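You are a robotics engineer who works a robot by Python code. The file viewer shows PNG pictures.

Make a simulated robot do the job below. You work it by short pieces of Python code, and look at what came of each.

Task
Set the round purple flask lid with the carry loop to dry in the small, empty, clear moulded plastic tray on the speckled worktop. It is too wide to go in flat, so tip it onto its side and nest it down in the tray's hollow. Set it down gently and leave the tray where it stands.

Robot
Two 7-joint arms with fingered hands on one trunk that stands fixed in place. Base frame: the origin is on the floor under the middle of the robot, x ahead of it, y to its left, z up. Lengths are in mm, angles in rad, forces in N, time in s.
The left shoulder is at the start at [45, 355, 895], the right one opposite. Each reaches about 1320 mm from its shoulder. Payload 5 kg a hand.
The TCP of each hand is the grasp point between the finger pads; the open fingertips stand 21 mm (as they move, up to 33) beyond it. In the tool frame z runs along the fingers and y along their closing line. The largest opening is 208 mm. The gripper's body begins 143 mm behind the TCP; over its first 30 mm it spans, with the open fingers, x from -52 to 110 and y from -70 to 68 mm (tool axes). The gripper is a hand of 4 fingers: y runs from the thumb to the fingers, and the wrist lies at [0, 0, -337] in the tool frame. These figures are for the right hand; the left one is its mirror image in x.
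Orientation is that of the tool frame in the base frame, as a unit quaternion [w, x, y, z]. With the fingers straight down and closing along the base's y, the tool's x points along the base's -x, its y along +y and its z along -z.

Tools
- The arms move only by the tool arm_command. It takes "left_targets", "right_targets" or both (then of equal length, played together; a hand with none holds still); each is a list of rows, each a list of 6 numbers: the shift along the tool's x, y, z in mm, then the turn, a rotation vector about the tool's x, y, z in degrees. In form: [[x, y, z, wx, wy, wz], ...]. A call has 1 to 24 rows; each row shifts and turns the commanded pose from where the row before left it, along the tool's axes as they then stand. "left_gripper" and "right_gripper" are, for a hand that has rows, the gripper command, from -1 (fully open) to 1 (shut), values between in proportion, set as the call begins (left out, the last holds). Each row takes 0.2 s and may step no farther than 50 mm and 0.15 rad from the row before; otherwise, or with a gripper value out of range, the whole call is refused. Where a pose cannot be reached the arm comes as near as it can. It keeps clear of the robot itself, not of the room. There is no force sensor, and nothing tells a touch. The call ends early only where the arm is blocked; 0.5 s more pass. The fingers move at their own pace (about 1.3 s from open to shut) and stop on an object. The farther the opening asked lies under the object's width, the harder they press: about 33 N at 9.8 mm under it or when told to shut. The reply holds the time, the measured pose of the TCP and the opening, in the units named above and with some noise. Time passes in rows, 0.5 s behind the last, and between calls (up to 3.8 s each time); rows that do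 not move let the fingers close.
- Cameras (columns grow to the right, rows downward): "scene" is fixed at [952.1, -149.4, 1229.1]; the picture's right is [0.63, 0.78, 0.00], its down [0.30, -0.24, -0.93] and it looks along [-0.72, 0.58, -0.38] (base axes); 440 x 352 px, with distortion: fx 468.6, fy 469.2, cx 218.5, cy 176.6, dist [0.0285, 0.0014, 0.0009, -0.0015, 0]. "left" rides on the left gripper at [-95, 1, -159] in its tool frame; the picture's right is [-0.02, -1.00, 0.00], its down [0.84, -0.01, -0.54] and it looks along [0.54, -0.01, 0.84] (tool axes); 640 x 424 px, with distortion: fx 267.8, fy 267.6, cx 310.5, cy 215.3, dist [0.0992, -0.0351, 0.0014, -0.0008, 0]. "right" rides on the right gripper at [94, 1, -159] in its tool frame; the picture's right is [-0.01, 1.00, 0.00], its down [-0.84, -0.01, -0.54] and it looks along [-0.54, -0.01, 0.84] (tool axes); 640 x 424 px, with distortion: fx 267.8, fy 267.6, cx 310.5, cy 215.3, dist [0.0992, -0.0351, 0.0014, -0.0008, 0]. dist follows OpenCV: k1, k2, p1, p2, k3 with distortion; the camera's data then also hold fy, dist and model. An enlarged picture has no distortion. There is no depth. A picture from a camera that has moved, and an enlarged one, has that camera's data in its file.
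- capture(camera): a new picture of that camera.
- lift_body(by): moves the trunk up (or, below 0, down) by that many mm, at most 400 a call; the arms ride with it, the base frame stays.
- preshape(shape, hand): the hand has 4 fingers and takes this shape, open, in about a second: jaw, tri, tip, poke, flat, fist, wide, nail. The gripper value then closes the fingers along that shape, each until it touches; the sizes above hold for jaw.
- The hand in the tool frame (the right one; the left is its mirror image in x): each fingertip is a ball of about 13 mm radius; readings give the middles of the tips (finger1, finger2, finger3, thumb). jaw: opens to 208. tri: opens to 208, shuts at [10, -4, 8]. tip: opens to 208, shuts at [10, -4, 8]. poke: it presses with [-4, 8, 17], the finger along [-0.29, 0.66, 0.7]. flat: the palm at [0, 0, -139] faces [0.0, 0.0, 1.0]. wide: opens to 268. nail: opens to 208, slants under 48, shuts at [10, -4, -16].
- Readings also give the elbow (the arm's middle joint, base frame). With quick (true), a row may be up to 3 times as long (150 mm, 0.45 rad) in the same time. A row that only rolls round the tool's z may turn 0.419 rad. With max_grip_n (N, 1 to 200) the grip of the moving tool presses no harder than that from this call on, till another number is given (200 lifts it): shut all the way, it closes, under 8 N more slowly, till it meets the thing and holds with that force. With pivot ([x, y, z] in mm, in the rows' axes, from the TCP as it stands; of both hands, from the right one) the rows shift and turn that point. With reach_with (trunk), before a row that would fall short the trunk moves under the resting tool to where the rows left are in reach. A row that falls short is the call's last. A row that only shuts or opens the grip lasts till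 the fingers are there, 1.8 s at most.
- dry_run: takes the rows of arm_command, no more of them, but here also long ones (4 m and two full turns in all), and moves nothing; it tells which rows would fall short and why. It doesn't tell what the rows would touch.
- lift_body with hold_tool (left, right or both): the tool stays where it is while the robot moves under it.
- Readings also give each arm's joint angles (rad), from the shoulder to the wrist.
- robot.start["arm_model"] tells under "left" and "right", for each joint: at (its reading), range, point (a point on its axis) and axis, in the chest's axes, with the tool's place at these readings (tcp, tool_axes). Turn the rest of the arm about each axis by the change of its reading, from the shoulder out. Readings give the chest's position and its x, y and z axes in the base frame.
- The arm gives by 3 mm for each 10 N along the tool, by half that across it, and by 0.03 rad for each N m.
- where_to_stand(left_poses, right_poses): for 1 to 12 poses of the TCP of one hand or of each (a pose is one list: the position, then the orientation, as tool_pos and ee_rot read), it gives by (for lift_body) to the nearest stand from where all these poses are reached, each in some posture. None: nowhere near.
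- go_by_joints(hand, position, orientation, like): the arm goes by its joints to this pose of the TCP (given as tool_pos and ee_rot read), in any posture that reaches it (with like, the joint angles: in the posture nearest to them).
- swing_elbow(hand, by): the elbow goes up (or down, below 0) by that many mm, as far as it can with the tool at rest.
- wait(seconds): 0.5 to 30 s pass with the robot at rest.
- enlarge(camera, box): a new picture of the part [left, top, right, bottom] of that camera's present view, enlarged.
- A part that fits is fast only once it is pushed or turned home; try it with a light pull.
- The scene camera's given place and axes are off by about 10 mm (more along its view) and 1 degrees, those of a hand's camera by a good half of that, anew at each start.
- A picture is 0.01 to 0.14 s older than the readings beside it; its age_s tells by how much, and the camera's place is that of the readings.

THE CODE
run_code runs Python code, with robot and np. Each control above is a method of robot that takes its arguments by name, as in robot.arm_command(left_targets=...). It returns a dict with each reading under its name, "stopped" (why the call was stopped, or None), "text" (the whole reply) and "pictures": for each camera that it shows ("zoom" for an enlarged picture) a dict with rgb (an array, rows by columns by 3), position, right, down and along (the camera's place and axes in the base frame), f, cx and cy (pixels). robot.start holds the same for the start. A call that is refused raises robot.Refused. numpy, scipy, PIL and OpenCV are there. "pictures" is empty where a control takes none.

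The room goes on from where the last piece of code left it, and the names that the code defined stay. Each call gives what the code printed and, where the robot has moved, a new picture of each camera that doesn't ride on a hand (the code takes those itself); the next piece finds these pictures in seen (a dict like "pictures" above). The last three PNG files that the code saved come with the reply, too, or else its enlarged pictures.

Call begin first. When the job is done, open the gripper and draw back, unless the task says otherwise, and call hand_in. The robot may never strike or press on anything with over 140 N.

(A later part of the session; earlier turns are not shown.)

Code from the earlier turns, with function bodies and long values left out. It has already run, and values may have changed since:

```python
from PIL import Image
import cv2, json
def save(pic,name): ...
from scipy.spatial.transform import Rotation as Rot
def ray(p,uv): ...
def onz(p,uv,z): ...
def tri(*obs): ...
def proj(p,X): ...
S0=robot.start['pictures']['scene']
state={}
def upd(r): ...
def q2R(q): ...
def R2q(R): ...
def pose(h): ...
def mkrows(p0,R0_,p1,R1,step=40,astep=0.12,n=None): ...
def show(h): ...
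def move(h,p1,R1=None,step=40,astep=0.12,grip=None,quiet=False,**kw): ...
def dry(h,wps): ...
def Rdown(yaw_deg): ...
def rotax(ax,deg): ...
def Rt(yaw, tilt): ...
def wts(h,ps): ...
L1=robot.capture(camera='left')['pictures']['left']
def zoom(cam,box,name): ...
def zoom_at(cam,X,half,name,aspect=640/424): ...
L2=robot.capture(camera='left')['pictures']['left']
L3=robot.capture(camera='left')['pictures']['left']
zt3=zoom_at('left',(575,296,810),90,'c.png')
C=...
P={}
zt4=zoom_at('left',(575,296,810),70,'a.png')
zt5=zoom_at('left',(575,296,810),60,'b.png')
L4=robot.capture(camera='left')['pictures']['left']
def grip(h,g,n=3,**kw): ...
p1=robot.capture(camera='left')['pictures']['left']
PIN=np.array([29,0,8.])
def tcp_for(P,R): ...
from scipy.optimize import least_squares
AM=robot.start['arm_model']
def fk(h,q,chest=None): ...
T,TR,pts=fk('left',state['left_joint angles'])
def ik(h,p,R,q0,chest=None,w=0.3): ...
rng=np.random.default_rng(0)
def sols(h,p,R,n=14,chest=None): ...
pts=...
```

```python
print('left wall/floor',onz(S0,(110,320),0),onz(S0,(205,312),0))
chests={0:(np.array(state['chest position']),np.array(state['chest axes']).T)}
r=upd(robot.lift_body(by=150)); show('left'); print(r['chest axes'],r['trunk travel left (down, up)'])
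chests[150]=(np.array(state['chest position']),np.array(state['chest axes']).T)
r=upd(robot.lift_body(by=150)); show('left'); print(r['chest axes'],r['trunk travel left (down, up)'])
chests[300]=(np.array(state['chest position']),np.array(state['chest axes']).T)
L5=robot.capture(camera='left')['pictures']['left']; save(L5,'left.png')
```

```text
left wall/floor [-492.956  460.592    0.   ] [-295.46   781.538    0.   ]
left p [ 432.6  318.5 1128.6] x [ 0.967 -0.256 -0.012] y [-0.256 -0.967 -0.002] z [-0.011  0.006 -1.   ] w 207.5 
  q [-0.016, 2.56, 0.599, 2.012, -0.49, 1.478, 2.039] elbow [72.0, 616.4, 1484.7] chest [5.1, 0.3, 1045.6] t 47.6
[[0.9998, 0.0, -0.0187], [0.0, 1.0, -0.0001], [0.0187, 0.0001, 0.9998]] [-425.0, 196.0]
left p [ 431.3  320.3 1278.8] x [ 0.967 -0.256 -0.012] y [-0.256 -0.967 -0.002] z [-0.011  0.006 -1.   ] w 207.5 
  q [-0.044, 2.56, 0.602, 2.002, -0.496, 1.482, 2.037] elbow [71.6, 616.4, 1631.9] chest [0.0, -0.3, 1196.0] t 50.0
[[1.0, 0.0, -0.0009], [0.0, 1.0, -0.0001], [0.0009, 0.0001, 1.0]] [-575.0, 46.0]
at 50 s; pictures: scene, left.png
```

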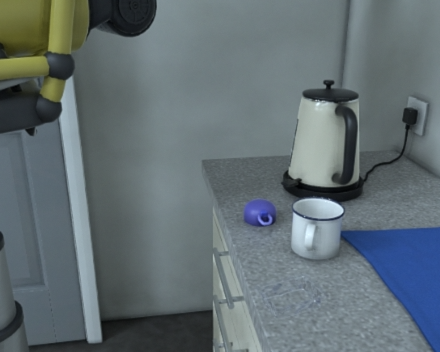

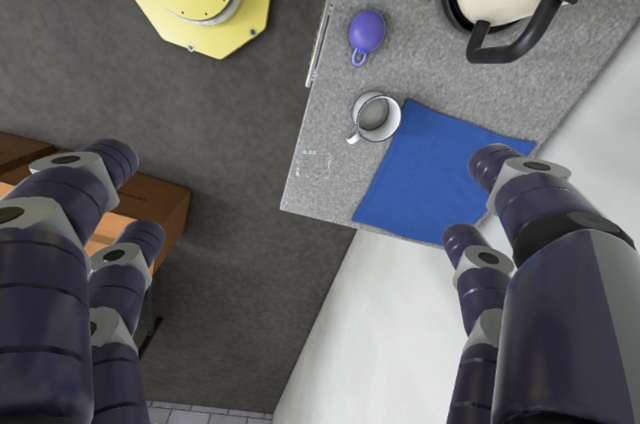

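```python
chests[340]=(chests[300][0]+[0,0,40],chests[300][1])
def ikm(h,p,R,q0,chest,branch=None):
    lo,hi=np.array(AM[h]['range']).T; lo=lo.copy(); hi=hi.copy()
    if branch=='hi': lo[1]=1.6
    if branch=='lo': hi[1]=1.5; lo[0]=1.3
    l0,h0=np.array(AM[h]['range']).T
    def f(q):
        T,TR,_=fk(h,q,chest); m=np.minimum(q-l0,h0-q)
        return np.r_[T-p,300*Rot.from_matrix(R.T@TR).as_rotvec(),2*np.maximum(0,0.35-m)]
    s=least_squares(f,np.clip(q0,lo+1e-3,hi-1e-3),bounds=(lo,hi),max_nfev=60)
    q=s.x; return q,np.linalg.norm(s.fun[:6]),np.minimum(q-l0,h0-q).min()
qhi=np.array([-0.3,2.4,1.0,2.0,-0.7,1.7,1.6]); qlo=np.array([2.3,0.2,-2.3,2.2,-0.8,1.8,1.6])
import time; t0=time.time()
for ch in [150,300,340]:
  for br,q0 in [('hi',qhi),('lo',qlo)]:
    for phi in [-45,-60,-75,-90]:
        R=Rt(phi,78); q,e,m=ikm('left',tcp_for((345,445,816),R),R,q0,chests[ch],br)
        print(ch,br,phi,'err %.1f margin %.2f'%(e,m),q,fk('left',q,chests[ch])[2][3].round())
    R=Rt(164,-12); q0_=q0.copy(); q0_[6]=-1.3
    q,e,m=ikm('left',tcp_for((570,297,843),R),R,q0_,chests[ch],br)
    print(ch,br,'place','err %.1f margin %.2f'%(e,m),q,fk('left',q,chests[ch])[2][3].round())
print(time.time()-t0)
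```

```text
150 hi -45 err 55.5 margin 0.00 [-1.067  2.566  0.766  2.098 -0.818  2.007  2.072] [ 428.  612. 1227.]
150 hi -60 err 81.0 margin 0.00 [-1.046  2.566  0.824  2.239 -0.963  2.007  2.01 ] [ 424.  610. 1237.]
150 hi -75 err 101.6 margin 0.00 [-1.006  2.566  0.865  2.386 -1.114  2.007  1.913] [ 416.  610. 1254.]
150 hi -90 err 115.7 margin 0.00 [-0.959  2.566  0.893  2.513 -1.268  2.007  1.781] [ 406.  609. 1274.]
150 hi place err 0.0 margin 0.07 [-0.941  2.499  1.022  1.823 -0.996  1.484 -0.882] [ 386.  636. 1274.]
150 lo -45 err 0.0 margin 0.00 [ 2.098  0.367 -2.499  2.014 -0.763  2.007  1.961] [ 462.  518. 1255.]
150 lo -60 err 0.0 margin 0.06 [ 2.149  0.224 -2.509  2.132 -0.864  1.935  1.885] [ 466.  447. 1286.]
150 lo -75 err 0.0 margin 0.07 [ 2.198  0.092 -2.497  2.266 -0.969  1.854  1.853] [ 460.  380. 1312.]
150 lo -90 err 0.0 margin 0.10 [ 2.235 -0.027 -2.465  2.41  -1.082  1.781  1.872] [ 449.  319. 1328.]
150 lo place err 0.0 margin 0.35 [ 2.268  0.605 -2.216  1.823 -0.941  1.426 -0.923] [ 378.  621. 1301.]
300 hi -45 err 94.8 margin 0.00 [-1.152  2.566  0.657  2.053 -0.971  1.847  1.987] [ 434.  614. 1348.]
300 hi -60 err 112.9 margin 0.00 [-1.152  2.566  0.721  2.184 -1.134  1.886  1.95 ] [ 434.  612. 1349.]
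300 hi -75 err 128.0 margin 0.00 [-1.152  2.566  0.765  2.324 -1.304  1.922  1.895] [ 434.  611. 1351.]
300 hi -90 err 139.4 margin 0.00 [-1.152  2.566  0.784  2.47  -1.493  1.956  1.823] [ 434.  611. 1351.]
300 hi place err 0.0 margin 0.00 [-1.063  2.566  0.844  1.844 -1.085  1.23  -0.886] [ 419.  609. 1389.]
300 lo -45 err 0.0 margin 0.05 [ 1.772  0.374 -2.457  1.872 -0.932  1.955  2.027] [ 499.  519. 1264.]
300 lo -60 err 0.0 margin 0.08 [ 1.799  0.249 -2.488  1.986 -1.039  1.918  2.001] [ 513.  459. 1280.]
300 lo -75 err 0.0 margin 0.05 [ 1.819  0.125 -2.514  2.113 -1.152  1.878  2.007] [ 520.  397. 1291.]
300 lo -90 err 0.0 margin 0.02 [ 1.828 -0.003 -2.543  2.247 -1.271  1.839  2.049] [ 521.  332. 1295.]
300 lo place err 0.0 margin 0.35 [ 2.022  0.614 -2.216  1.844 -1.139  1.288 -0.856] [ 420.  624. 1365.]
340 hi -45 err 113.6 margin 0.00 [-1.152  2.566  0.612  2.057 -1.005  1.763  1.965] [ 434.  615. 1386.]
340 hi -60 err 130.7 margin 0.00 [-1.152  2.566  0.672  2.185 -1.176  1.802  1.93 ] [ 434.  613. 1388.]
340 hi -75 err 145.1 margin 0.00 [-1.152  2.566  0.711  2.321 -1.355  1.839  1.878] [ 434.  612. 1389.]
340 hi -90 err 155.9 margin 0.00 [-1.152  2.566  0.723  2.462 -1.553  1.874  1.81 ] [ 434.  612. 1389.]
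340 hi place err 0.0 margin 0.00 [-1.13   2.566  0.849  1.837 -1.141  1.2   -0.867] [ 431.  609. 1402.]
340 lo -45 err 0.0 margin 0.06 [ 1.695  0.369 -2.448  1.822 -0.976  1.945  2.03 ] [ 504.  517. 1267.]
340 lo -60 err 0.0 margin 0.08 [ 1.717  0.25  -2.483  1.935 -1.086  1.917  2.014] [ 518.  459. 1279.]
340 lo -75 err 0.0 margin 0.05 [ 1.732  0.131 -2.517  2.06  -1.201  1.886  2.026] [ 526.  400. 1287.]
340 lo -90 err 0.0 margin 0.01 [ 1.736  0.006 -2.559  2.19  -1.322  1.857  2.07 ] [ 528.  338. 1289.]
340 lo place err 0.0 margin 0.35 [ 1.959  0.611 -2.216  1.837 -1.191  1.255 -0.841] [ 431.  623. 1379.]
2.940300226211548
at 50 s; pictures: none, as the robot has not moved
```

```python
qc=np.array(state['left_joint angles'])
qt,e,m=ikm('left',np.array([450,380,1290.]),Rdown(-30),np.array([2.7,0.7,-2.1,2.0,-0.6,1.6,2.0]),chests[300],'lo'); print(qt,e,m)
def wall(p): return (p[0]+295)*0.852-(p[1]-781)*0.524, (971-p[0])*0.52+(665-p[1])*0.854
for s in np.linspace(0,1,11):
    q=qc+(qt-qc)*s; T,TR,pts=fk('left',q)
    print('%.1f'%s,'tcp',T.round(),'z',TR[:,2].round(2),'elbow',pts[3].round(),np.round(wall(pts[3])),'wrist',pts[5].round(),np.round(wall(pts[5])))
```

```text
[ 2.694  0.924 -1.995  1.958 -0.791  1.81   2.033] 0.0016737199988283897 0.19759428484122266
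0.0 tcp [ 431.  320. 1280.] z [-0.01  0.   -1.  ] elbow [  70.  617. 1631.] [397. 509.] wrist [ 435.  318. 1617.] [864. 575.]
0.1 tcp [ 414.  430. 1322.] z [ 0.11 -0.13 -0.99] elbow [ -33.  692. 1577.] [270. 499.] wrist [ 378.  473. 1655.] [735. 472.]
0.2 tcp [ 387.  513. 1327.] z [ 0.19 -0.28 -0.94] elbow [-100.  755. 1490.] [180. 480.] wrist [ 322.  607. 1643.] [616. 387.]
0.3 tcp [ 373.  559. 1303.] z [ 0.24 -0.44 -0.87] elbow [-121.  806. 1391.] [136. 447.] wrist [ 293.  705. 1596.] [540. 318.]
0.4 tcp [ 379.  565. 1271.] z [ 0.22 -0.57 -0.79] elbow [ -96.  842. 1301.] [138. 404.] wrist [ 304.  757. 1537.] [523. 268.]
0.5 tcp [ 399.  538. 1246.] z [ 0.15 -0.66 -0.74] elbow [ -34.  861. 1239.] [180. 355.] wrist [ 348.  759. 1496.] [559. 243.]
0.6 tcp [ 423.  490. 1237.] z [ 0.05 -0.67 -0.74] elbow [  46.  865. 1218.] [247. 310.] wrist [ 405.  717. 1486.] [630. 250.]
0.7 tcp [ 440.  436. 1239.] z [-0.04 -0.61 -0.79] elbow [ 125.  853. 1242.] [320. 279.] wrist [ 453.  640. 1507.] [711. 290.]
0.8 tcp [ 448.  392. 1248.] z [-0.08 -0.46 -0.88] elbow [ 182.  827. 1305.] [382. 272.] wrist [ 476.  547. 1546.] [779. 358.]
0.9 tcp [ 451.  371. 1263.] z [-0.06 -0.25 -0.97] elbow [ 203.  789. 1394.] [420. 293.] wrist [ 473.  455. 1589.] [825. 439.]
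1.0 tcp [ 450.  380. 1290.] z [ 0. -0. -1.] elbow [ 179.  741. 1490.] [424. 347.] wrist [ 450.  380. 1627.] [845. 514.]
at 50 s; pictures: none, as the robot has not moved
```

```python
WP=[qc,np.array([0.15,2.15,0.35,2.0,-0.55,1.55,2.03]),np.array([0.5,1.8,0.0,2.0,-0.6,1.6,2.03]),np.array([1.35,1.62,-0.8,2.0,-0.65,1.65,2.03]),np.array([2.1,1.4,-1.5,1.98,-0.72,1.73,2.03]),qt]
for a,b in zip(WP[:-1],WP[1:]):
  for s in [0.5,1]:
    q=a+(b-a)*s; T,TR,pts=fk('left',q)
    print('%.1f'%s,'tcp',T.round(),'z',TR[:,2].round(2),'elbow',pts[3].round(),np.round(wall(pts[3])),'wrist',pts[5].round(),np.round(wall(pts[5])))
```

```text
0.5 tcp [ 427.  392. 1286.] z [ 0.   -0.16 -0.99] elbow [  34.  704. 1569.] [320. 454.] wrist [ 425.  445. 1619.] [790. 471.]
1.0 tcp [ 419.  447. 1269.] z [ 0.   -0.32 -0.95] elbow [  11.  775. 1487.] [264. 405.] wrist [ 418.  556. 1588.] [725. 381.]
0.5 tcp [ 411.  485. 1251.] z [ 0.03 -0.47 -0.88] elbow [ -11.  821. 1403.] [221. 377.] wrist [ 400.  642. 1549.] [665. 317.]
1.0 tcp [ 410.  495. 1223.] z [ 0.02 -0.59 -0.81] elbow [  -3.  851. 1315.] [212. 347.] wrist [ 404.  694. 1495.] [641. 270.]
0.5 tcp [ 408.  505. 1211.] z [ 0.03 -0.65 -0.76] elbow [  -4.  862. 1257.] [205. 339.] wrist [ 396.  725. 1467.] [618. 248.]
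1.0 tcp [ 414.  490. 1204.] z [ 0.   -0.68 -0.73] elbow [  27.  865. 1221.] [230. 320.] wrist [ 413.  719. 1451.] [635. 244.]
0.5 tcp [ 428.  462. 1204.] z [-0.05 -0.65 -0.76] elbow [  82.  862. 1221.] [279. 294.] wrist [ 445.  680. 1461.] [684. 261.]
1.0 tcp [ 438.  442. 1214.] z [-0.08 -0.54 -0.84] elbow [ 125.  851. 1260.] [321. 281.] wrist [ 466.  624. 1496.] [730. 297.]
0.5 tcp [ 449.  393. 1246.] z [-0.08 -0.31 -0.95] elbow [ 185.  808. 1365.] [395. 287.] wrist [ 478.  497. 1566.] [807. 400.]
1.0 tcp [ 450.  380. 1290.] z [ 0. -0. -1.] elbow [ 179.  741. 1490.] [424. 347.] wrist [ 450.  380. 1627.] [845. 514.]
at 50 s; pictures: none, as the robot has not moved
```

```python
for q in WP[1:]:
    T,TR,pts=fk('left',q)
    try:
        r=upd(robot.go_by_joints(hand='left',position=[float(a) for a in T],orientation=R2q(TR),like=[float(a) for a in q]))
    except robot.Refused as ex:
        print('refused',ex); break
    show('left'); print('   wanted',q,r['stopped'])
    if r['stopped'] or np.abs(np.array(state['left_joint angles'])-q).max()>0.4: break
```

```text
left p [ 419.6  446.5 1268.6] x [ 0.994 -0.102  0.042] y [-0.11  -0.939  0.325] z [ 0.006 -0.328 -0.945] w 207.5 
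  q [0.168, 2.168, 0.319, 2.002, -0.536, 1.536, 2.012] elbow [5.8, 770.8, 1496.1] chest [0.0, -0.4, 1196.2] t 52.3
   wanted [ 0.15  2.15  0.35  2.   -0.55  1.55  2.03] None
left p [ 411.1  494.4 1222.8] x [ 0.994 -0.072  0.08 ] y [-0.106 -0.803  0.586] z [ 0.022 -0.591 -0.806] w 207.5 
  q [0.513, 1.798, -0.014, 2.004, -0.602, 1.597, 2.028] elbow [-2.7, 851.4, 1318.1] chest [0.7, -0.3, 1196.8] t 54.5
   wanted [ 0.5   1.8   0.    2.   -0.6   1.6   2.03] None
left p [ 415.4  490.7 1204.9] x [ 0.983 -0.131  0.129] y [-0.184 -0.721  0.669] z [ 0.005 -0.681 -0.733] w 207.5 
  q [1.154, 1.623, -0.604, 1.997, -0.644, 1.646, 2.03] elbow [23.7, 866.5, 1224.5] chest [0.8, -0.2, 1193.7] t 58.2
   wanted [ 1.35  1.62 -0.8   2.   -0.65  1.65  2.03] None
left p [ 439.3  442.1 1210.6] x [ 0.934 -0.334  0.127] y [-0.347 -0.768  0.537] z [-0.082 -0.546 -0.834] w 207.5 
  q [1.962, 1.403, -1.356, 1.986, -0.735, 1.737, 2.042] elbow [128.9, 851.3, 1249.7] chest [0.5, -0.6, 1197.9] t 62.2
   wanted [ 2.1   1.4  -1.5   1.98 -0.72  1.73  2.03] None
left p [ 451.7  378.8 1290.7] x [ 0.866 -0.5   -0.006] y [-0.5   -0.866  0.002] z [-0.006  0.002 -1.   ] w 207.5 
  q [2.639, 0.934, -1.927, 1.955, -0.805, 1.838, 2.059] elbow [192.5, 743.6, 1480.4] chest [0.6, -0.7, 1197.9] t 65.5
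   wanted [ 2.694  0.924 -1.995  1.958 -0.791  1.81   2.033] None
at 65 s; pictures: scene
```

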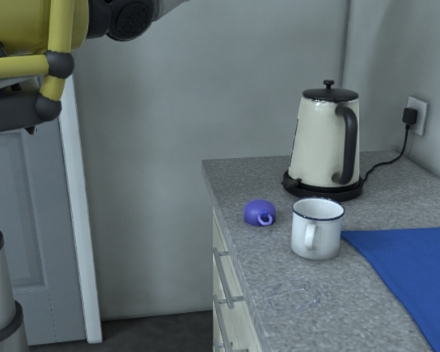

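```python
print('handle top',tri((L1,(243,193)),(S0,(350,112)),(L5,(515,52))))
print('handle low',tri((L1,(258,163)),(S0,(347,178)),(L5,(476,55))))
r=upd(robot.lift_body(by=-150))
def settle(t=0.8): return upd(robot.wait(seconds=t))
views=[]
def view(tag,pts=((345,450,815),(570,297,815)),half=70):
    settle()
    full=robot.capture(camera='left')['pictures']['left']; d={'full':full,'pose':pose('left'),'tag':tag,'z':[]}
    for i,X in enumerate(pts):
        u,v=proj(full,X)[0]
        if 40<u<600 and 30<v<400: d['z'].append((i,zoom_at('left',X,half,'tmp.png')))
    views.append(d); return d
move('left',(440,380,1000),Rdown(-30),grip=-0.3); view('v0')
move('left',(340,440,980),Rdown(-30)); view('v1')
move('left',(400,360,980),Rdown(-100)); view('v2')
for i,d in enumerate(views): save(d['z'][0][1],'v%d.png'%i)
```

```text
handle top (array([419.651, 617.787, 992.185]), [9.77, 9.98, 5.83])
handle low (array([422.18 , 621.085, 865.651]), [9.12, 7.3, 10.38])
left p [440.1 380.3 997.5] x [ 0.866 -0.5   -0.002] y [-0.5   -0.866 -0.001] z [-0.001  0.002 -1.   ] w 146.3 
  q [2.217, 1.087, -1.599, 2.215, -1.011, 1.81, 2.238] elbow [242.7, 788.6, 1204.0] chest [4.7, 0.8, 1048.9] t 69.1
left p [339.4 440.1 980.4] x [ 0.866 -0.5    0.018] y [-0.5   -0.866 -0.001] z [ 0.016 -0.009 -1.   ] w 132.6 
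  q [2.281, 1.332, -1.548, 2.416, -0.93, 1.874, 2.236] elbow [144.6, 843.2, 1151.7] chest [3.7, -0.1, 1048.4] t 71.0
left p [400.  360.2 979.3] x [-0.179 -0.984 -0.004] y [-0.984  0.179 -0.001] z [ 0.002  0.004 -1.   ] w 132.8 
  q [2.107, 1.087, -1.454, 2.321, -0.991, 1.812, 1.141] elbow [259.2, 788.9, 1186.5] chest [3.3, 0.1, 1047.9] t 74.4
at 75 s; pictures: scene, v0.png, v1.png, v2.png
```

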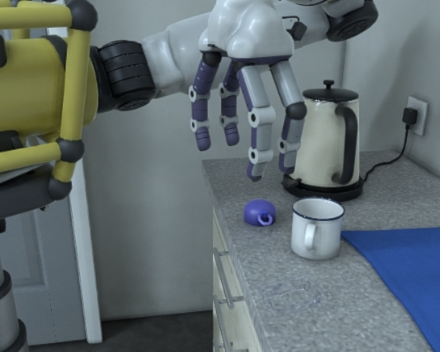

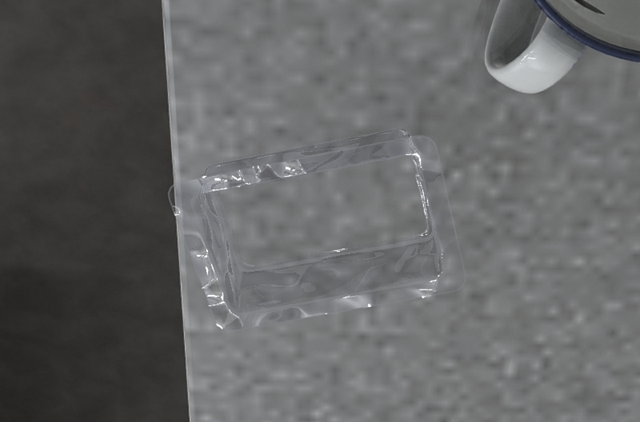

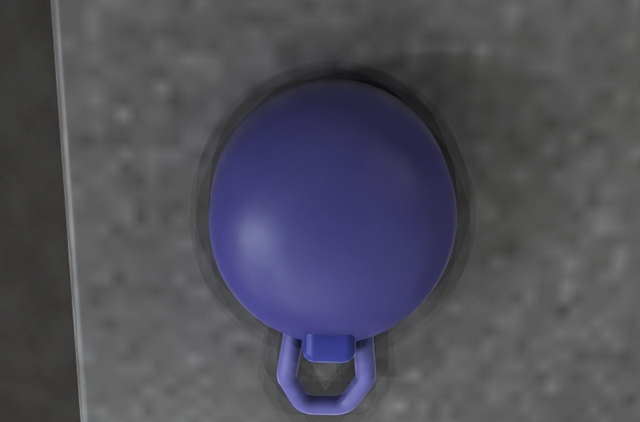

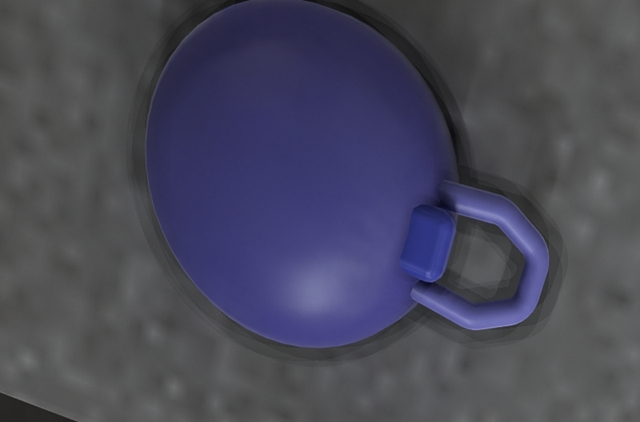

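```python
KET=np.array([303,678.])
def clear(q=None,chest=None):
    q=state['left_joint angles'] if q is None else q
    T,TR,pts=fk('left',q,chest); best=1e9
    for a,b in [(pts[1],pts[3]),(pts[3],pts[5]),(pts[5],T-TR[:,2]*100)]:
        for s in np.linspace(0,1,25):
            p=a+(b-a)*s
            d1=np.hypot(max(0,np.linalg.norm(p[:2]-KET)-80),max(0,p[2]-1045))
            d2=np.hypot(max(0,np.linalg.norm(p[:2]-[410,622])-25),max(0,p[2]-1005))
            best=min(best,d1,d2)
    return round(best),np.round(wall(pts[3]))
print(clear())
r=upd(robot.swing_elbow(hand='left',by=200)); show('left'); print(clear())
```

```text
(106, array([463., 266.]))
left p [398.7 360.4 979.8] x [-0.17  -0.985 -0.001] y [-0.985  0.17   0.002] z [-0.001  0.002 -1.   ] w 132.8 
  q [2.957, 0.89, -2.447, 2.318, -0.81, 1.395, 0.817] elbow [121.5, 735.3, 1373.1] chest [4.1, 0.7, 1048.0] t 78.4
(248, array([377., 381.]))
at 78 s; pictures: scene
```

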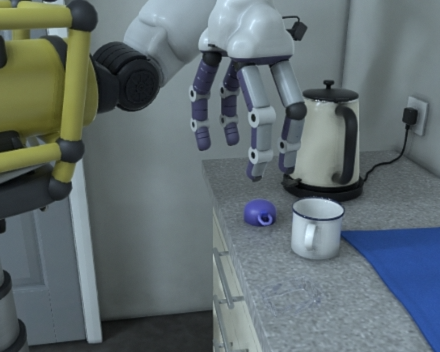

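```python
def smove(p1,R1=None,leg=70,aleg=0.5,step=35,astep=0.11,**kw):
    h='left'; p0,R0_=pose(h); p1=np.array(p1,float)
    if R1 is None: R1=R0_
    rv=Rot.from_matrix(R0_.T@R1).as_rotvec()
    n=int(max(1,np.ceil(np.linalg.norm(p1-p0)/leg),np.ceil(np.linalg.norm(rv)/aleg)))
    for i in range(1,n+1):
        r=move(h,p0+(p1-p0)*i/n,R0_@Rot.from_rotvec(rv*i/n).as_matrix(),step=step,astep=astep,quiet=True,**kw)
        if r['stopped']: break
        c,w=clear()
        if c<160:
            print('elbow low',c); upd(robot.swing_elbow(hand='left',by=80))
    show(h); print('  clear',clear()); return r
smove((450,300,980),Rdown(-100)); view('v3')
smove((460,350,980),Rdown(-190)); view('v4')
smove((580,290,960),Rdown(-196)); view('v5')
for i,d in enumerate(views[3:]): save(d['full'],'v%d.png'%i)
```

```text
left p [450.8 300.3 980.7] x [-0.182 -0.983  0.004] y [-0.983  0.182  0.001] z [-0.002 -0.004 -1.   ] w 132.8 
  q [2.651, 0.831, -2.159, 2.21, -0.876, 1.429, 0.935] elbow [222.4, 709.8, 1358.8] chest [4.0, 0.3, 1049.4] t 80.1
  clear (219, array([475., 351.]))
elbow low 154
left p [460.2 350.2 981. ] x [-0.985  0.171  0.002] y [0.171 0.985 0.004] z [-0.002  0.004 -1.   ] w 132.8 
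  q [2.698, 0.906, -2.229, 2.197, -0.909, 1.482, -0.707] elbow [194.5, 738.4, 1338.0] chest [6.0, -0.3, 1047.7] t 87.2
  clear (211, array([441., 340.]))
left p [580.8 287.3 960.3] x [-0.962  0.271 -0.001] y [ 0.271  0.962 -0.004] z [-0.001 -0.004 -1.   ] w 132.8 
  q [2.412, 0.735, -2.079, 1.948, -0.991, 1.461, -0.822] elbow [308.7, 671.7, 1330.3] chest [5.6, -0.3, 1047.8] t 89.7
  clear (192, array([572., 337.]))
at 90 s; pictures: scene, v0.png, v1.png, v2.png
```

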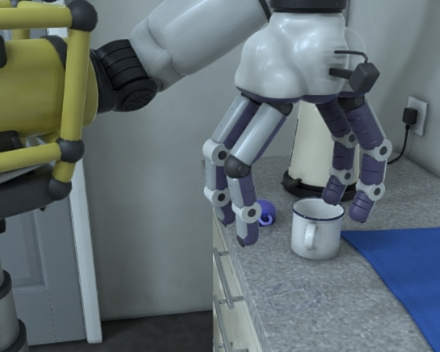

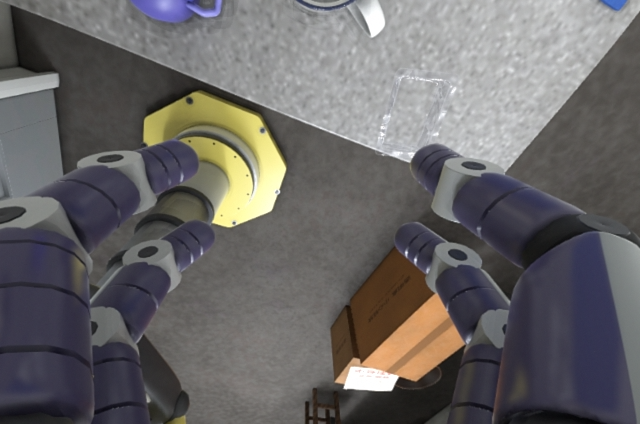

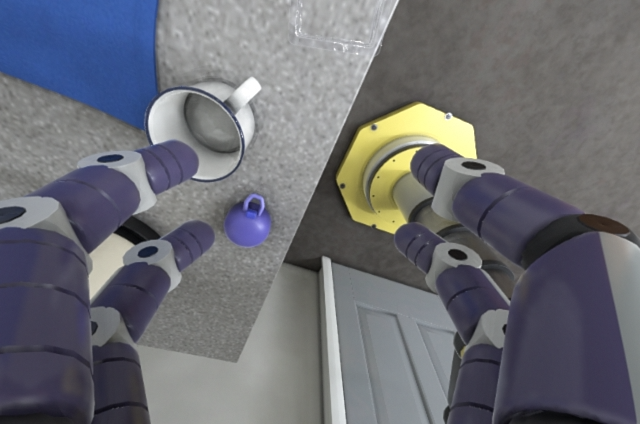

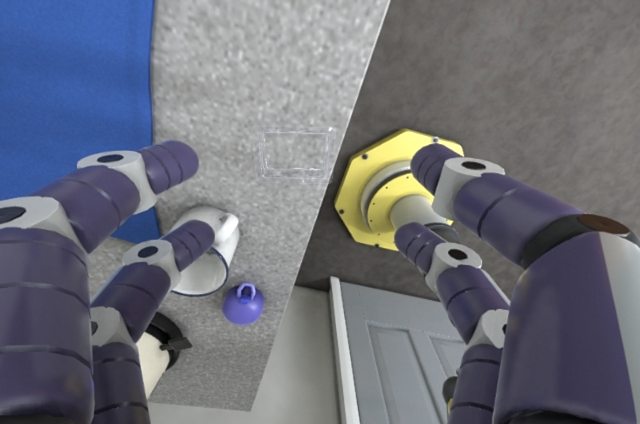

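```python
def corr(p,c):
    # apply mount correction c=(dpos in cam axes, drot in cam axes)
    M=np.stack([p['right'],p['down'],p['along']],1).astype(float)
    U,_,Vt=np.linalg.svd(M); M=U@Vt
    M2=M@Rot.from_rotvec(c[3:6]).as_matrix()
    q=dict(p); q['position']=np.array(p['position'])+M@c[:3]; q['right'],q['down'],q['along']=M2.T
    return q
X0,X1,Y0,Y1=200,760,150,700
gx,gy=np.meshgrid(np.arange(X0,X1,1.),np.arange(Y0,Y1,1.))
def rect(p,z):
    Xs=np.stack([gx.ravel(),gy.ravel(),np.full(gx.size,z)],1)
    d=Xs-p['position']; a=d@p['along']; x=d@p['right']/a; y=d@p['down']/a
    ok=(a>30)&(x*x+y*y<2.0)
    if 'dist' in p:
        k1,k2,p1,p2,k3=p['dist']; r2=x*x+y*y; s=1+k1*r2+k2*r2*r2
        x,y=x*s+2*p1*x*y+p2*(r2+2*x*x), y*s+p1*(r2+2*y*y)+2*p2*x*y
    u=np.where(ok,p['cx']+p['f']*x,-10).reshape(gx.shape).astype(np.float32); v=np.where(ok,p['cy']+p.get('fy',p['f'])*y,-10).reshape(gx.shape).astype(np.float32)
    return cv2.remap(np.asarray(p['rgb']).astype(np.uint8),u,v,cv2.INTER_CUBIC)
def prep(im):
    g=cv2.cvtColor(im,cv2.COLOR_RGB2GRAY).astype(np.float32)
    sat=im.max(2).astype(int)-im.min(2)
    m=(sat<16)&(g>60)&(g<215)&((gx-684)*0.52+(gy-174)*0.854>10)&((gx-684)*0.854-(gy-174)*0.52<-10)
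    h=cv2.GaussianBlur(g,(0,0),1.0)-cv2.GaussianBlur(g,(0,0),5)
    m&=np.abs(h)<22
    return h,m
def matches(ps,c,z,S=12,H=16):
    cps=[corr(p,c) for p in ps]; ims=[prep(rect(p,z)) for p in cps]; out=[]
    for i in range(len(ps)):
        for j in range(i+1,len(ps)):
            for yy in range(H+S,gx.shape[0]-H-S,22):
                for xx in range(H+S,gx.shape[1]-H-S,22):
                    if not ims[i][1][yy-H:yy+H+1,xx-H:xx+H+1].all() or not ims[j][1][yy-H:yy+H+1,xx-H:xx+H+1].all(): continue
                    t=ims[i][0][yy-H:yy+H+1,xx-H:xx+H+1]; s=ims[j][0][yy-H-S:yy+H+S+1,xx-H-S:xx+H+S+1]
                    r=cv2.matchTemplate(s,t,cv2.TM_CCOEFF_NORMED); _,mx,_,(a,b)=cv2.minMaxLoc(r)
                    if mx<0.7 or a in(0,2*S) or b in(0,2*S): continue
                    da=0.5*(r[b,a-1]-r[b,a+1])/(r[b,a-1]-2*mx+r[b,a+1]); db=0.5*(r[b-1,a]-r[b+1,a])/(r[b-1,a]-2*mx+r[b+1,a])
                    Pi=np.array([X0+xx,Y0+yy,z]); Pj=Pi+[a+da-S,b+db-S,0]
                    def loc(p,P):
                        d=P-p['position']; return np.array([d@p['right'],d@p['down'],d@p['along']])
                    out.append((i,j,loc(cps[i],Pi),loc(cps[j],Pj)))
    return out
def solve(ps,ms,c0,z0):
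    I=np.array([m[0] for m in ms]);J=np.array([m[1] for m in ms]);A=np.array([m[2] for m in ms]);B=np.array([m[3] for m in ms]); n=len(ps)
    def f(x):
        cps=[corr(p,x[:6]+x[7+6*k:13+6*k]*[1,1,1,1e-3,1e-3,1e-3]) for k,p in enumerate(ps)]
        O=np.array([p['position'] for p in cps]); M=np.array([np.stack([p['right'],p['down'],p['along']],1) for p in cps])
        def hit(K,D):
            d=np.einsum('nij,nj->ni',M[K],D); return (O[K]+d*((x[6]-O[K][:,2])/d[:,2])[:,None])[:,:2]
        e=(hit(I,A)-hit(J,B)).ravel()/0.4
        e=np.sign(e)*np.sqrt(2*np.log1p(e*e/2))
        return np.r_[e,x[:3]/5,x[3:6]/0.01,(x[7:].reshape(n,6)/[0.5,0.5,0.5,1.5,1.5,1.5]).ravel()]
    s=least_squares(f,np.r_[c0,z0,np.zeros(6*n)],x_scale='jac')
    cov=np.linalg.inv(s.jac.T@s.jac)
    print('n',len(ms),'c',s.x[:3],np.degrees(s.x[3:6]),'z',s.x[6],'sd',np.sqrt(np.diag(cov))[:7],'med',np.median(np.abs(s.fun[:2*len(ms)]))*0.4)
    return s.x
ps=[d['full'] for d in views]+[L1,L2,L3,L4]
cL=np.zeros(6); zT=799.
for it in range(3):
    ms=matches(ps,cL,zT,S=14 if it==0 else 6); x=solve(ps,ms,cL,zT); cL=x[:6]; zT=x[6]
print(x[7:].reshape(-1,6))
```

```text
n 927 c [3.894 1.141 0.276] [0.351 0.114 0.213] z 804.5376928933998 sd [0.318 2.642 4.111 0.001 0.001 0.001 4.927] med 0.04222973734784921
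n 1117 c [ 3.898  1.306 -0.022] [0.352 0.116 0.212] z 804.7759597845532 sd [0.307 2.635 4.099 0.001 0.001 0.001 4.916] med 0.04718907082764502
n 1130 c [ 3.89   1.312 -0.053] [0.35  0.115 0.214] z 804.7854217139977 sd [0.307 2.635 4.099 0.001 0.001 0.001 4.916] med 0.0462972951646021
[[-0.725  0.137  0.59  -0.973  1.148 -0.066]
 [-0.071  0.035 -0.398  0.638 -0.423 -0.348]
 [ 0.076 -0.352 -0.269  0.833 -0.684  0.243]
 [ 0.963  0.637  0.166 -1.961  0.287  0.713]
 [-0.203  0.015  0.58   1.469 -0.136 -0.254]
 [-0.305  0.546 -0.631  0.881  2.021  0.075]
 [ 0.117  0.112  0.634  0.621 -0.571 -1.42 ]
 [ 0.229 -0.705 -0.512  0.526 -0.172  0.551]
 [-0.547  0.077  0.615 -0.227 -0.985  1.202]
 [ 0.505 -0.488 -0.778 -1.673 -0.441 -0.611]]
at 90 s; pictures: none, as the robot has not moved
```

```python
show('right')
pr,Rr=pose('right')
move('right',(600,-380,1220),Rr)
smove((500,290,1000),Rdown(-130))
smove((450,300,1000),Rdown(-70))
dry('left',[((400,330,960),Rt(-70,40)),((385,330,900),Rt(-70,75))])
```

```text
right p [ 559.9  -78.6 1230.6] x [-0.774 -0.633 -0.003] y [-0.633  0.774  0.001] z [ 0.001  0.003 -1.   ] w 207.8 
  q [2.227, 0.307, -1.372, 1.41, -0.977, 2.004, 2.185] elbow [420.8, -473.6, 1347.5] chest [5.7, -0.5, 1047.8] t 90.5
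right p [ 601.4 -380.8 1219.4] x [-0.774 -0.633 -0.003] y [-0.633  0.774  0.001] z [ 0.001  0.003 -1.   ] w 207.8 
  q [2.529, 0.721, -1.904, 1.496, -0.899, 1.93, 1.665] elbow [271.9, -666.6, 1366.8] chest [5.8, -0.4, 1047.1] t 93.0
left p [502.2 290.5 997.9] x [-0.639 -0.77  -0.006] y [-0.769  0.639 -0.005] z [ 0.008  0.002 -1.   ] w 132.8 
  q [2.59, 0.775, -2.122, 2.086, -0.89, 1.464, 0.379] elbow [249.9, 691.6, 1362.6] chest [5.7, -0.1, 1047.2] t 96.8
  clear (216, array([513., 354.]))
left p [450.7 301.8 998.1] x [ 0.339 -0.941 -0.004] y [-0.941 -0.339 -0.002] z [ 0.001  0.004 -1.   ] w 132.8 
  q [2.608, 0.848, -2.072, 2.187, -0.878, 1.499, 1.485] elbow [229.1, 715.7, 1345.6] chest [5.6, 0.1, 1047.7] t 100.5
  clear (209, array([481., 342.]))
every row is in reach
left fingertips at the last pose, as now bent (base frame): [[305.0, 317.0, 926.0], [309.0, 303.0, 871.0], [460.0, 356.0, 870.0], [455.0, 371.0, 926.0]]
at 100 s; pictures: scene
```

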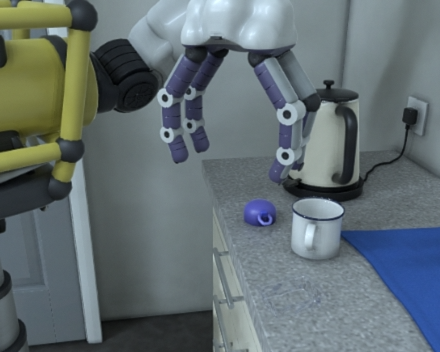

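```python
grip('left',0.0,2)
smove((385,380,970),Rt(-70,35)); view('t35',half=60)
smove((365,375,940),Rt(-70,70)); view('t70',half=60)
save(views[-2]['full'],'v0.png');save(views[-1]['full'],'v1.png'); save(views[-1]['z'][0][1],'v2.png')
```

```text
w 103.1 [[-29.2, 64.0, 7.7], [29.8, 63.9, 8.5], [28.9, -65.4, 8.0], [-29.7, -64.8, 8.7]] None
left p [384.6 378.8 970.1] x [ 0.283 -0.766 -0.577] y [-0.938 -0.346 -0.002] z [-0.198  0.542 -0.817] w 103.4 
  q [2.59, 0.569, -2.201, 2.236, -0.86, 1.775, 1.597] elbow [284.3, 605.9, 1410.5] chest [5.5, -0.4, 1047.6] t 104.1
  clear (249, array([586., 409.]))
left p [366.3 375.5 937.9] x [ 0.117 -0.321 -0.94 ] y [-0.94  -0.342  0.   ] z [-0.321  0.883 -0.342] w 103.4 
  q [2.379, 0.145, -2.346, 2.164, -0.799, 1.939, 1.733] elbow [402.4, 402.0, 1389.2] chest [5.9, -0.3, 1047.2] t 107.1
  clear (286, array([792., 520.]))
at 108 s; pictures: scene, v0.png, v1.png, v2.png
```

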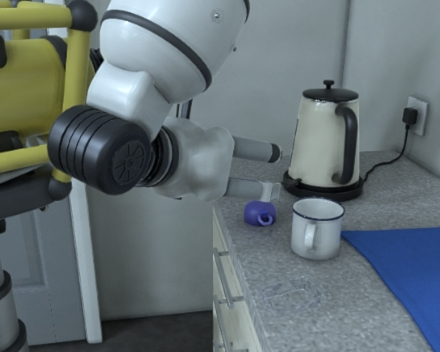

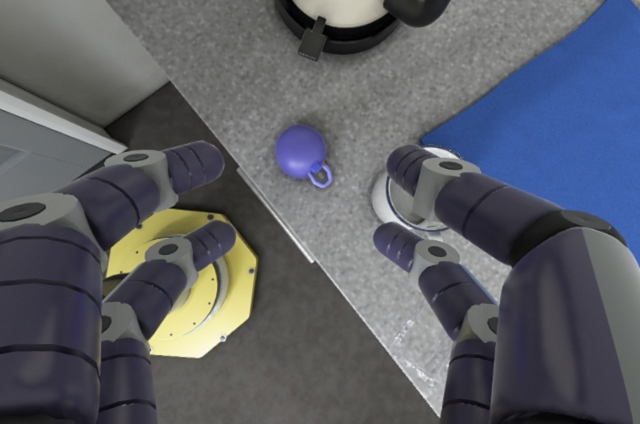

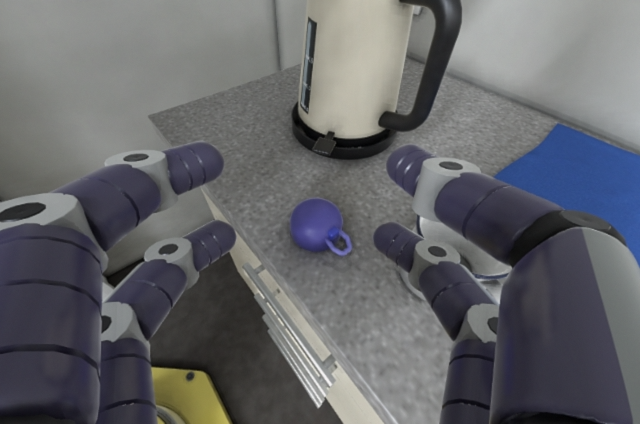

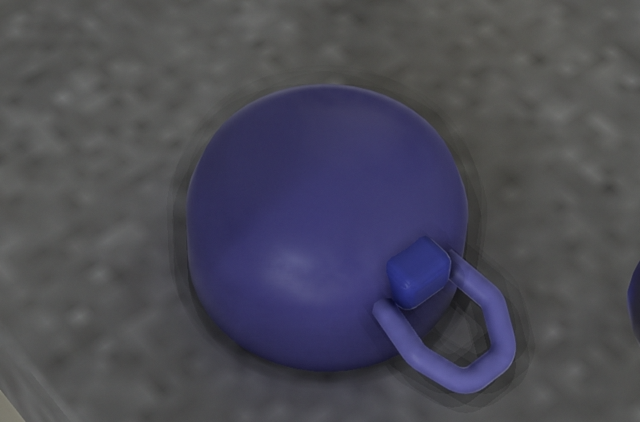

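```python
ps=[d['full'] for d in views]+[L1,L2,L3,L4]
for it in range(3):
    ms=matches(ps,cL,zT,S=10 if it==0 else 6); x=solve(ps,ms,cL,zT); cL=x[:6]; zT=x[6]
print(x[7:].reshape(-1,6)); dX=x[7:].reshape(-1,6)*[1,1,1,1e-3,1e-3,1e-3]
def lidmask(p):
    im=np.asarray(p['rgb']).astype(int); m=((im[...,2]-im[...,1])>18).astype(np.uint8)
    m=cv2.morphologyEx(m,cv2.MORPH_CLOSE,np.ones((3,3)))
    return m
lidviews=[(k,z) for k,d in enumerate(views) for i,z in d['z'] if i==0]
print([k for k,z in lidviews])
tiles=[cv2.resize(np.asarray(z['rgb']).astype(np.uint8),(427,282)) for k,z in lidviews]
while len(tiles)%3: tiles.append(tiles[0]*0)
Image.fromarray(np.vstack([np.hstack(tiles[i:i+3]) for i in range(0,len(tiles),3)])).save('a.png')
```

```text
n 1557 c [ 3.554 -1.683  5.078] [0.351 0.195 0.14 ] z 799.1727198792356 sd [0.239 0.295 0.523 0.001 0.001 0.001 0.557] med 0.04635183949216964
n 1631 c [ 3.68  -1.738  5.03 ] [0.351 0.171 0.141] z 799.0069069714694 sd [0.236 0.285 0.514 0.001 0.001 0.001 0.541] med 0.04490280497876038
n 1633 c [ 3.677 -1.736  5.024] [0.35  0.171 0.144] z 799.0281543546157 sd [0.236 0.285 0.515 0.001 0.001 0.001 0.541] med 0.044937432210752457
[[-0.746  0.096  0.573 -1.053  0.98  -0.132]
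 [-0.271  0.053 -0.406  0.604 -0.636 -0.483]
 [ 0.209 -0.334 -0.299  0.692 -0.75   0.17 ]
 [ 1.129  0.589  0.117 -1.806  0.248  0.72 ]
 [-0.061 -0.135  0.432  1.56  -0.174 -0.344]
 [-0.415  0.458 -0.815  1.066  1.865 -0.072]
 [-0.322  0.327 -0.572  0.895  0.746  0.732]
 [ 0.053 -0.104  0.987 -0.966  0.092 -0.203]
 [ 0.177  0.226  0.798  0.509 -0.75  -1.515]
 [ 0.166 -0.741 -0.545  0.672 -0.246  0.512]
 [-0.387  0.074  0.58  -0.243 -0.683  1.316]
 [ 0.504 -0.527 -0.799 -1.794 -0.626 -0.643]]
[1, 2, 4, 5, 6, 7]
at 108 s; pictures: a.png
```

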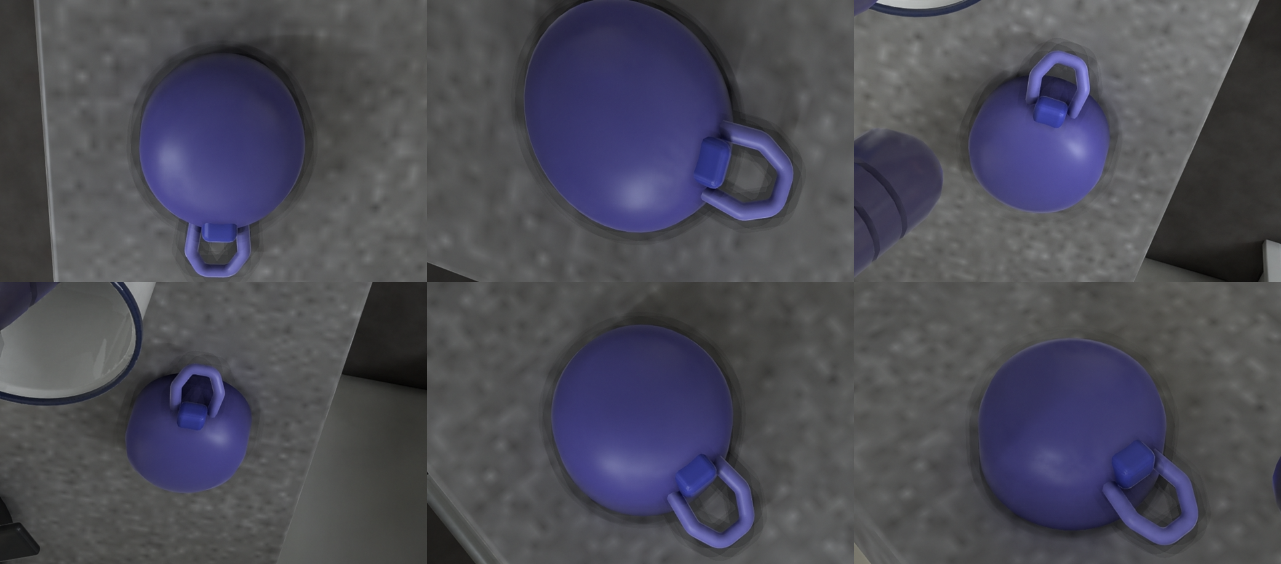

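```python
def lidpts(R,h1,H,n=48,pw=2.0):
    t=np.linspace(0,np.pi/2,14); prof=[(R,0),(R,h1*0.5)]+[(R*np.cos(a)**(2/pw),h1+(H-h1)*np.sin(a)**(2/pw)) for a in t]
    a=np.linspace(0,2*np.pi,n,endpoint=False)
    return np.array([(r*np.cos(b),r*np.sin(b),z) for r,z in prof for b in a])
def outline(p,op=45):
    m=lidmask(p); n,lab,st,cen=cv2.connectedComponentsWithStats(m)
    H,W=m.shape; k=1+np.argmax([st[i,4]*(np.hypot(*(cen[i]-[W/2,H/2]))<170) for i in range(1,n)])
    c=max(cv2.findContours((lab==k).astype(np.uint8),cv2.RETR_EXTERNAL,cv2.CHAIN_APPROX_NONE)[0],key=len)[:,0].astype(float)
    c=c[(c[:,0]>2)&(c[:,1]>2)&(c[:,0]<W-3)&(c[:,1]<H-3)]
    return c[::6]
dirs=np.stack([np.cos(np.linspace(0,2*np.pi,120,endpoint=False)),np.sin(np.linspace(0,2*np.pi,120,endpoint=False))],1)
def sdist(uv,c):
    sup=(uv@dirs.T).max(0); return (c@dirs.T-sup).max(1)+0.5
LV=[corr(z,cL+dX[k]) for k,z in lidviews]; OL=[outline(p) for p in LV]
def f(x):
    Pm=lidpts(x[2],x[3],x[4],pw=x[5])+[x[0],x[1],zT]
    return np.concatenate([sdist(proj(p,Pm),c)*np.dot(Pm[0]-p['position'],p['along'])/p['f'] for p,c in zip(LV,OL)])
s=least_squares(f,[343,452,32,22,42,2.0],loss='cauchy',f_scale=0.4); print(s.x,np.median(np.abs(s.fun))); lidx=s.x
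tiles=[]
for p in LV:
    im=np.asarray(p['rgb']).astype(np.uint8).copy(); uv=proj(p,lidpts(*s.x[2:5],pw=s.x[5])+[s.x[0],s.x[1],zT])
    cv2.polylines(im,[cv2.convexHull(uv.astype(np.float32)).astype(np.int32)],True,(255,255,0),1); tiles.append(cv2.resize(im,(427,282),interpolation=cv2.INTER_AREA))
Image.fromarray(np.vstack([np.hstack(tiles[i:i+3]) for i in range(0,6,3)])).save('a.png')
k=1.5
obs=[(LV[0],(215*k,270*k)),(LV[1],((782-427)*k,187*k)),(LV[2],((1062-854)*k,57*k)),(LV[3],(198*k,(371-282)*k)),(LV[4],((733-427)*k,(533-282)*k)),(LV[5],((1178-854)*k,(528-282)*k))]
tip,e=tri(*obs); print('loop tip',tip,e,np.degrees(np.arctan2(*(tip[:2]-s.x[:2])[::-1])),np.linalg.norm(tip[:2]-s.x[:2]))
```

```text
code28:3: RuntimeWarning: divide by zero encountered in scalar power
  t=np.linspace(0,np.pi/2,14); prof=[(R,0),(R,h1*0.5)]+[(R*np.cos(a)**(2/pw),h1+(H-h1)*np.sin(a)**(2/pw)) for a in t]
code3:29: RuntimeWarning: invalid value encountered in divide
  return np.stack([p['cx']+f*c[:,0]/c[:,2],p['cy']+fy*c[:,1]/c[:,2]],1)
code28:3: RuntimeWarning: overflow encountered in scalar power
  t=np.linspace(0,np.pi/2,14); prof=[(R,0),(R,h1*0.5)]+[(R*np.cos(a)**(2/pw),h1+(H-h1)*np.sin(a)**(2/pw)) for a in t]
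code28:5: RuntimeWarning: invalid value encountered in scalar multiply
  return np.array([(r*np.cos(b),r*np.sin(b),z) for r,z in prof for b in a])
code3:24: RuntimeWarning: invalid value encountered in matmul
  c=np.stack([X@np.array(p['right']),X@np.array(p['down']),X@np.array(p['along'])],1)
[349.013 455.318  31.545  20.591  41.937   1.87 ] 0.3543847463548258
loop tip [393.922 429.683 816.025] [0.47, 0.28, 1.44, 1.19, 1.18, 0.76] -29.71902340181656 51.71039156628817
at 108 s; pictures: a.png
```

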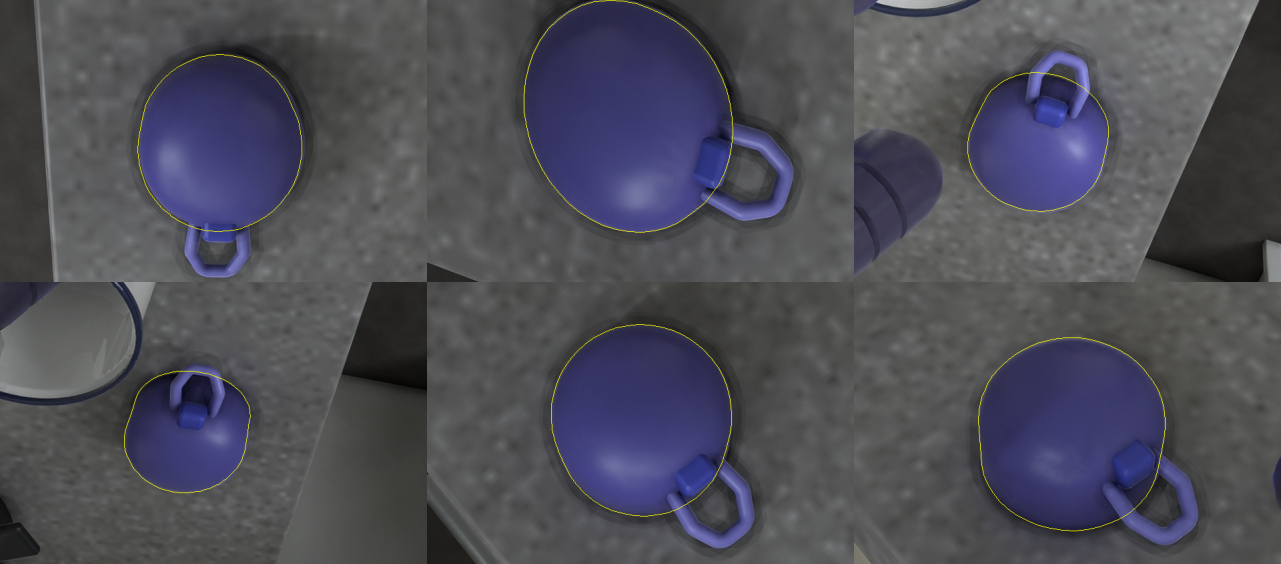

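```python
C['A']+= [(zt4,(144,112)),(zt5,(126,137))]; C['B']+=[(zt4,(525,124)),(zt5,(517,147))]; C['C']+=[(zt4,(489,346)),(zt5,(490,352))]; C['D']+=[(zt4,(148,337)),(zt5,(137,345))]
for k,o in C.items():
    P[k],e=tri(*[(corr(p,cL),uv) for p,uv in o]); print(k,P[k],e)
for a,b in ['AB','BC','CD','DA']:
    d=P[b]-P[a]; print(a,b,np.linalg.norm(d),np.degrees(np.arctan2(d[1],d[0])))
TC=np.mean(list(P.values()),0); print(TC)
ya=np.radians(74.2); tv=np.array([np.cos(ya),np.sin(ya),0]); tu=np.array([np.sin(ya),-np.cos(ya),0])
def tloc(X): d=X-TC; return np.array([d@tu,d@tv,X[2]-zT])
c3=corr(zt3,cL)
print('inner top',[tloc(onz(c3,uv,TC[2])) for uv in [(320,68),(320,312),(165,190),(478,190)]])
print('floor',[tloc(onz(c3,uv,zT+1)) for uv in [(320,88),(320,288),(188,190),(452,190)]])
tv_=[(k,z) for k,d in enumerate(views) for i,z in d['z'] if i==1]; print([k for k,z in tv_])
def enh(p,s=2):
    im=np.asarray(p['rgb']).astype(np.float32); m=cv2.GaussianBlur(im,(0,0),25)
    return cv2.resize(np.clip(128+(im-m)*2.5,0,255).astype(np.uint8),None,fx=s,fy=s,interpolation=cv2.INTER_CUBIC)
def trect(a,b,h,du=0,dv=0): return np.array([[TC[0],TC[1],zT+h]+tu*(du+i*a)+tv*(dv+j*b) for i,j in [(-1,-1),(-1,1),(1,1),(1,-1)]])
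def draw(im,p,X,col,s=2,closed=True):
    uv=(proj(p,X)+0.5)*s-0.5; cv2.polylines(im,[(uv*16).astype(np.int32)],closed,col,1,cv2.LINE_AA,4)
Image.fromarray(enh(zt3)).save('a.png'); Image.fromarray(enh(zt5)).save('b.png'); Image.fromarray(enh([z for k,z in tv_ if k==5][0])).save('c.png')
```

```text
A [528.31  267.615 823.285] [0.6, 1.57, 0.53, 1.22, 0.87]
B [553.1   353.183 823.565] [0.65, 0.67, 1.38, 0.67, 0.89]
C [616.065 335.235 823.541] [0.66, 1.45, 3.06, 0.88, 1.16]
D [591.155 248.968 823.489] [0.57, 1.88, 1.16, 1.41, 1.16]
A B 89.08681261003876 73.8434028980144
B C 65.47350570979042 -15.909702886462284
C D 89.7920476575519 -106.1062032614767
D A 65.55355397714986 163.4732531329808
[572.158 301.25  823.47 ]
inner top [array([-26.42 ,  -0.233,  24.442]), array([26.237,  1.256, 24.442]), array([ -0.636, -37.006,  24.442]), array([-2.68 , 38.67 , 24.442])]
floor [array([-22.634,  -0.071,   1.   ]), array([24.224,  1.254,  1.   ]), array([  1.067, -34.182,   1.   ]), array([-0.81 , 35.329,  1.   ])]
[0, 1, 2, 3, 5, 6]
at 108 s; pictures: a.png, b.png, c.png
```

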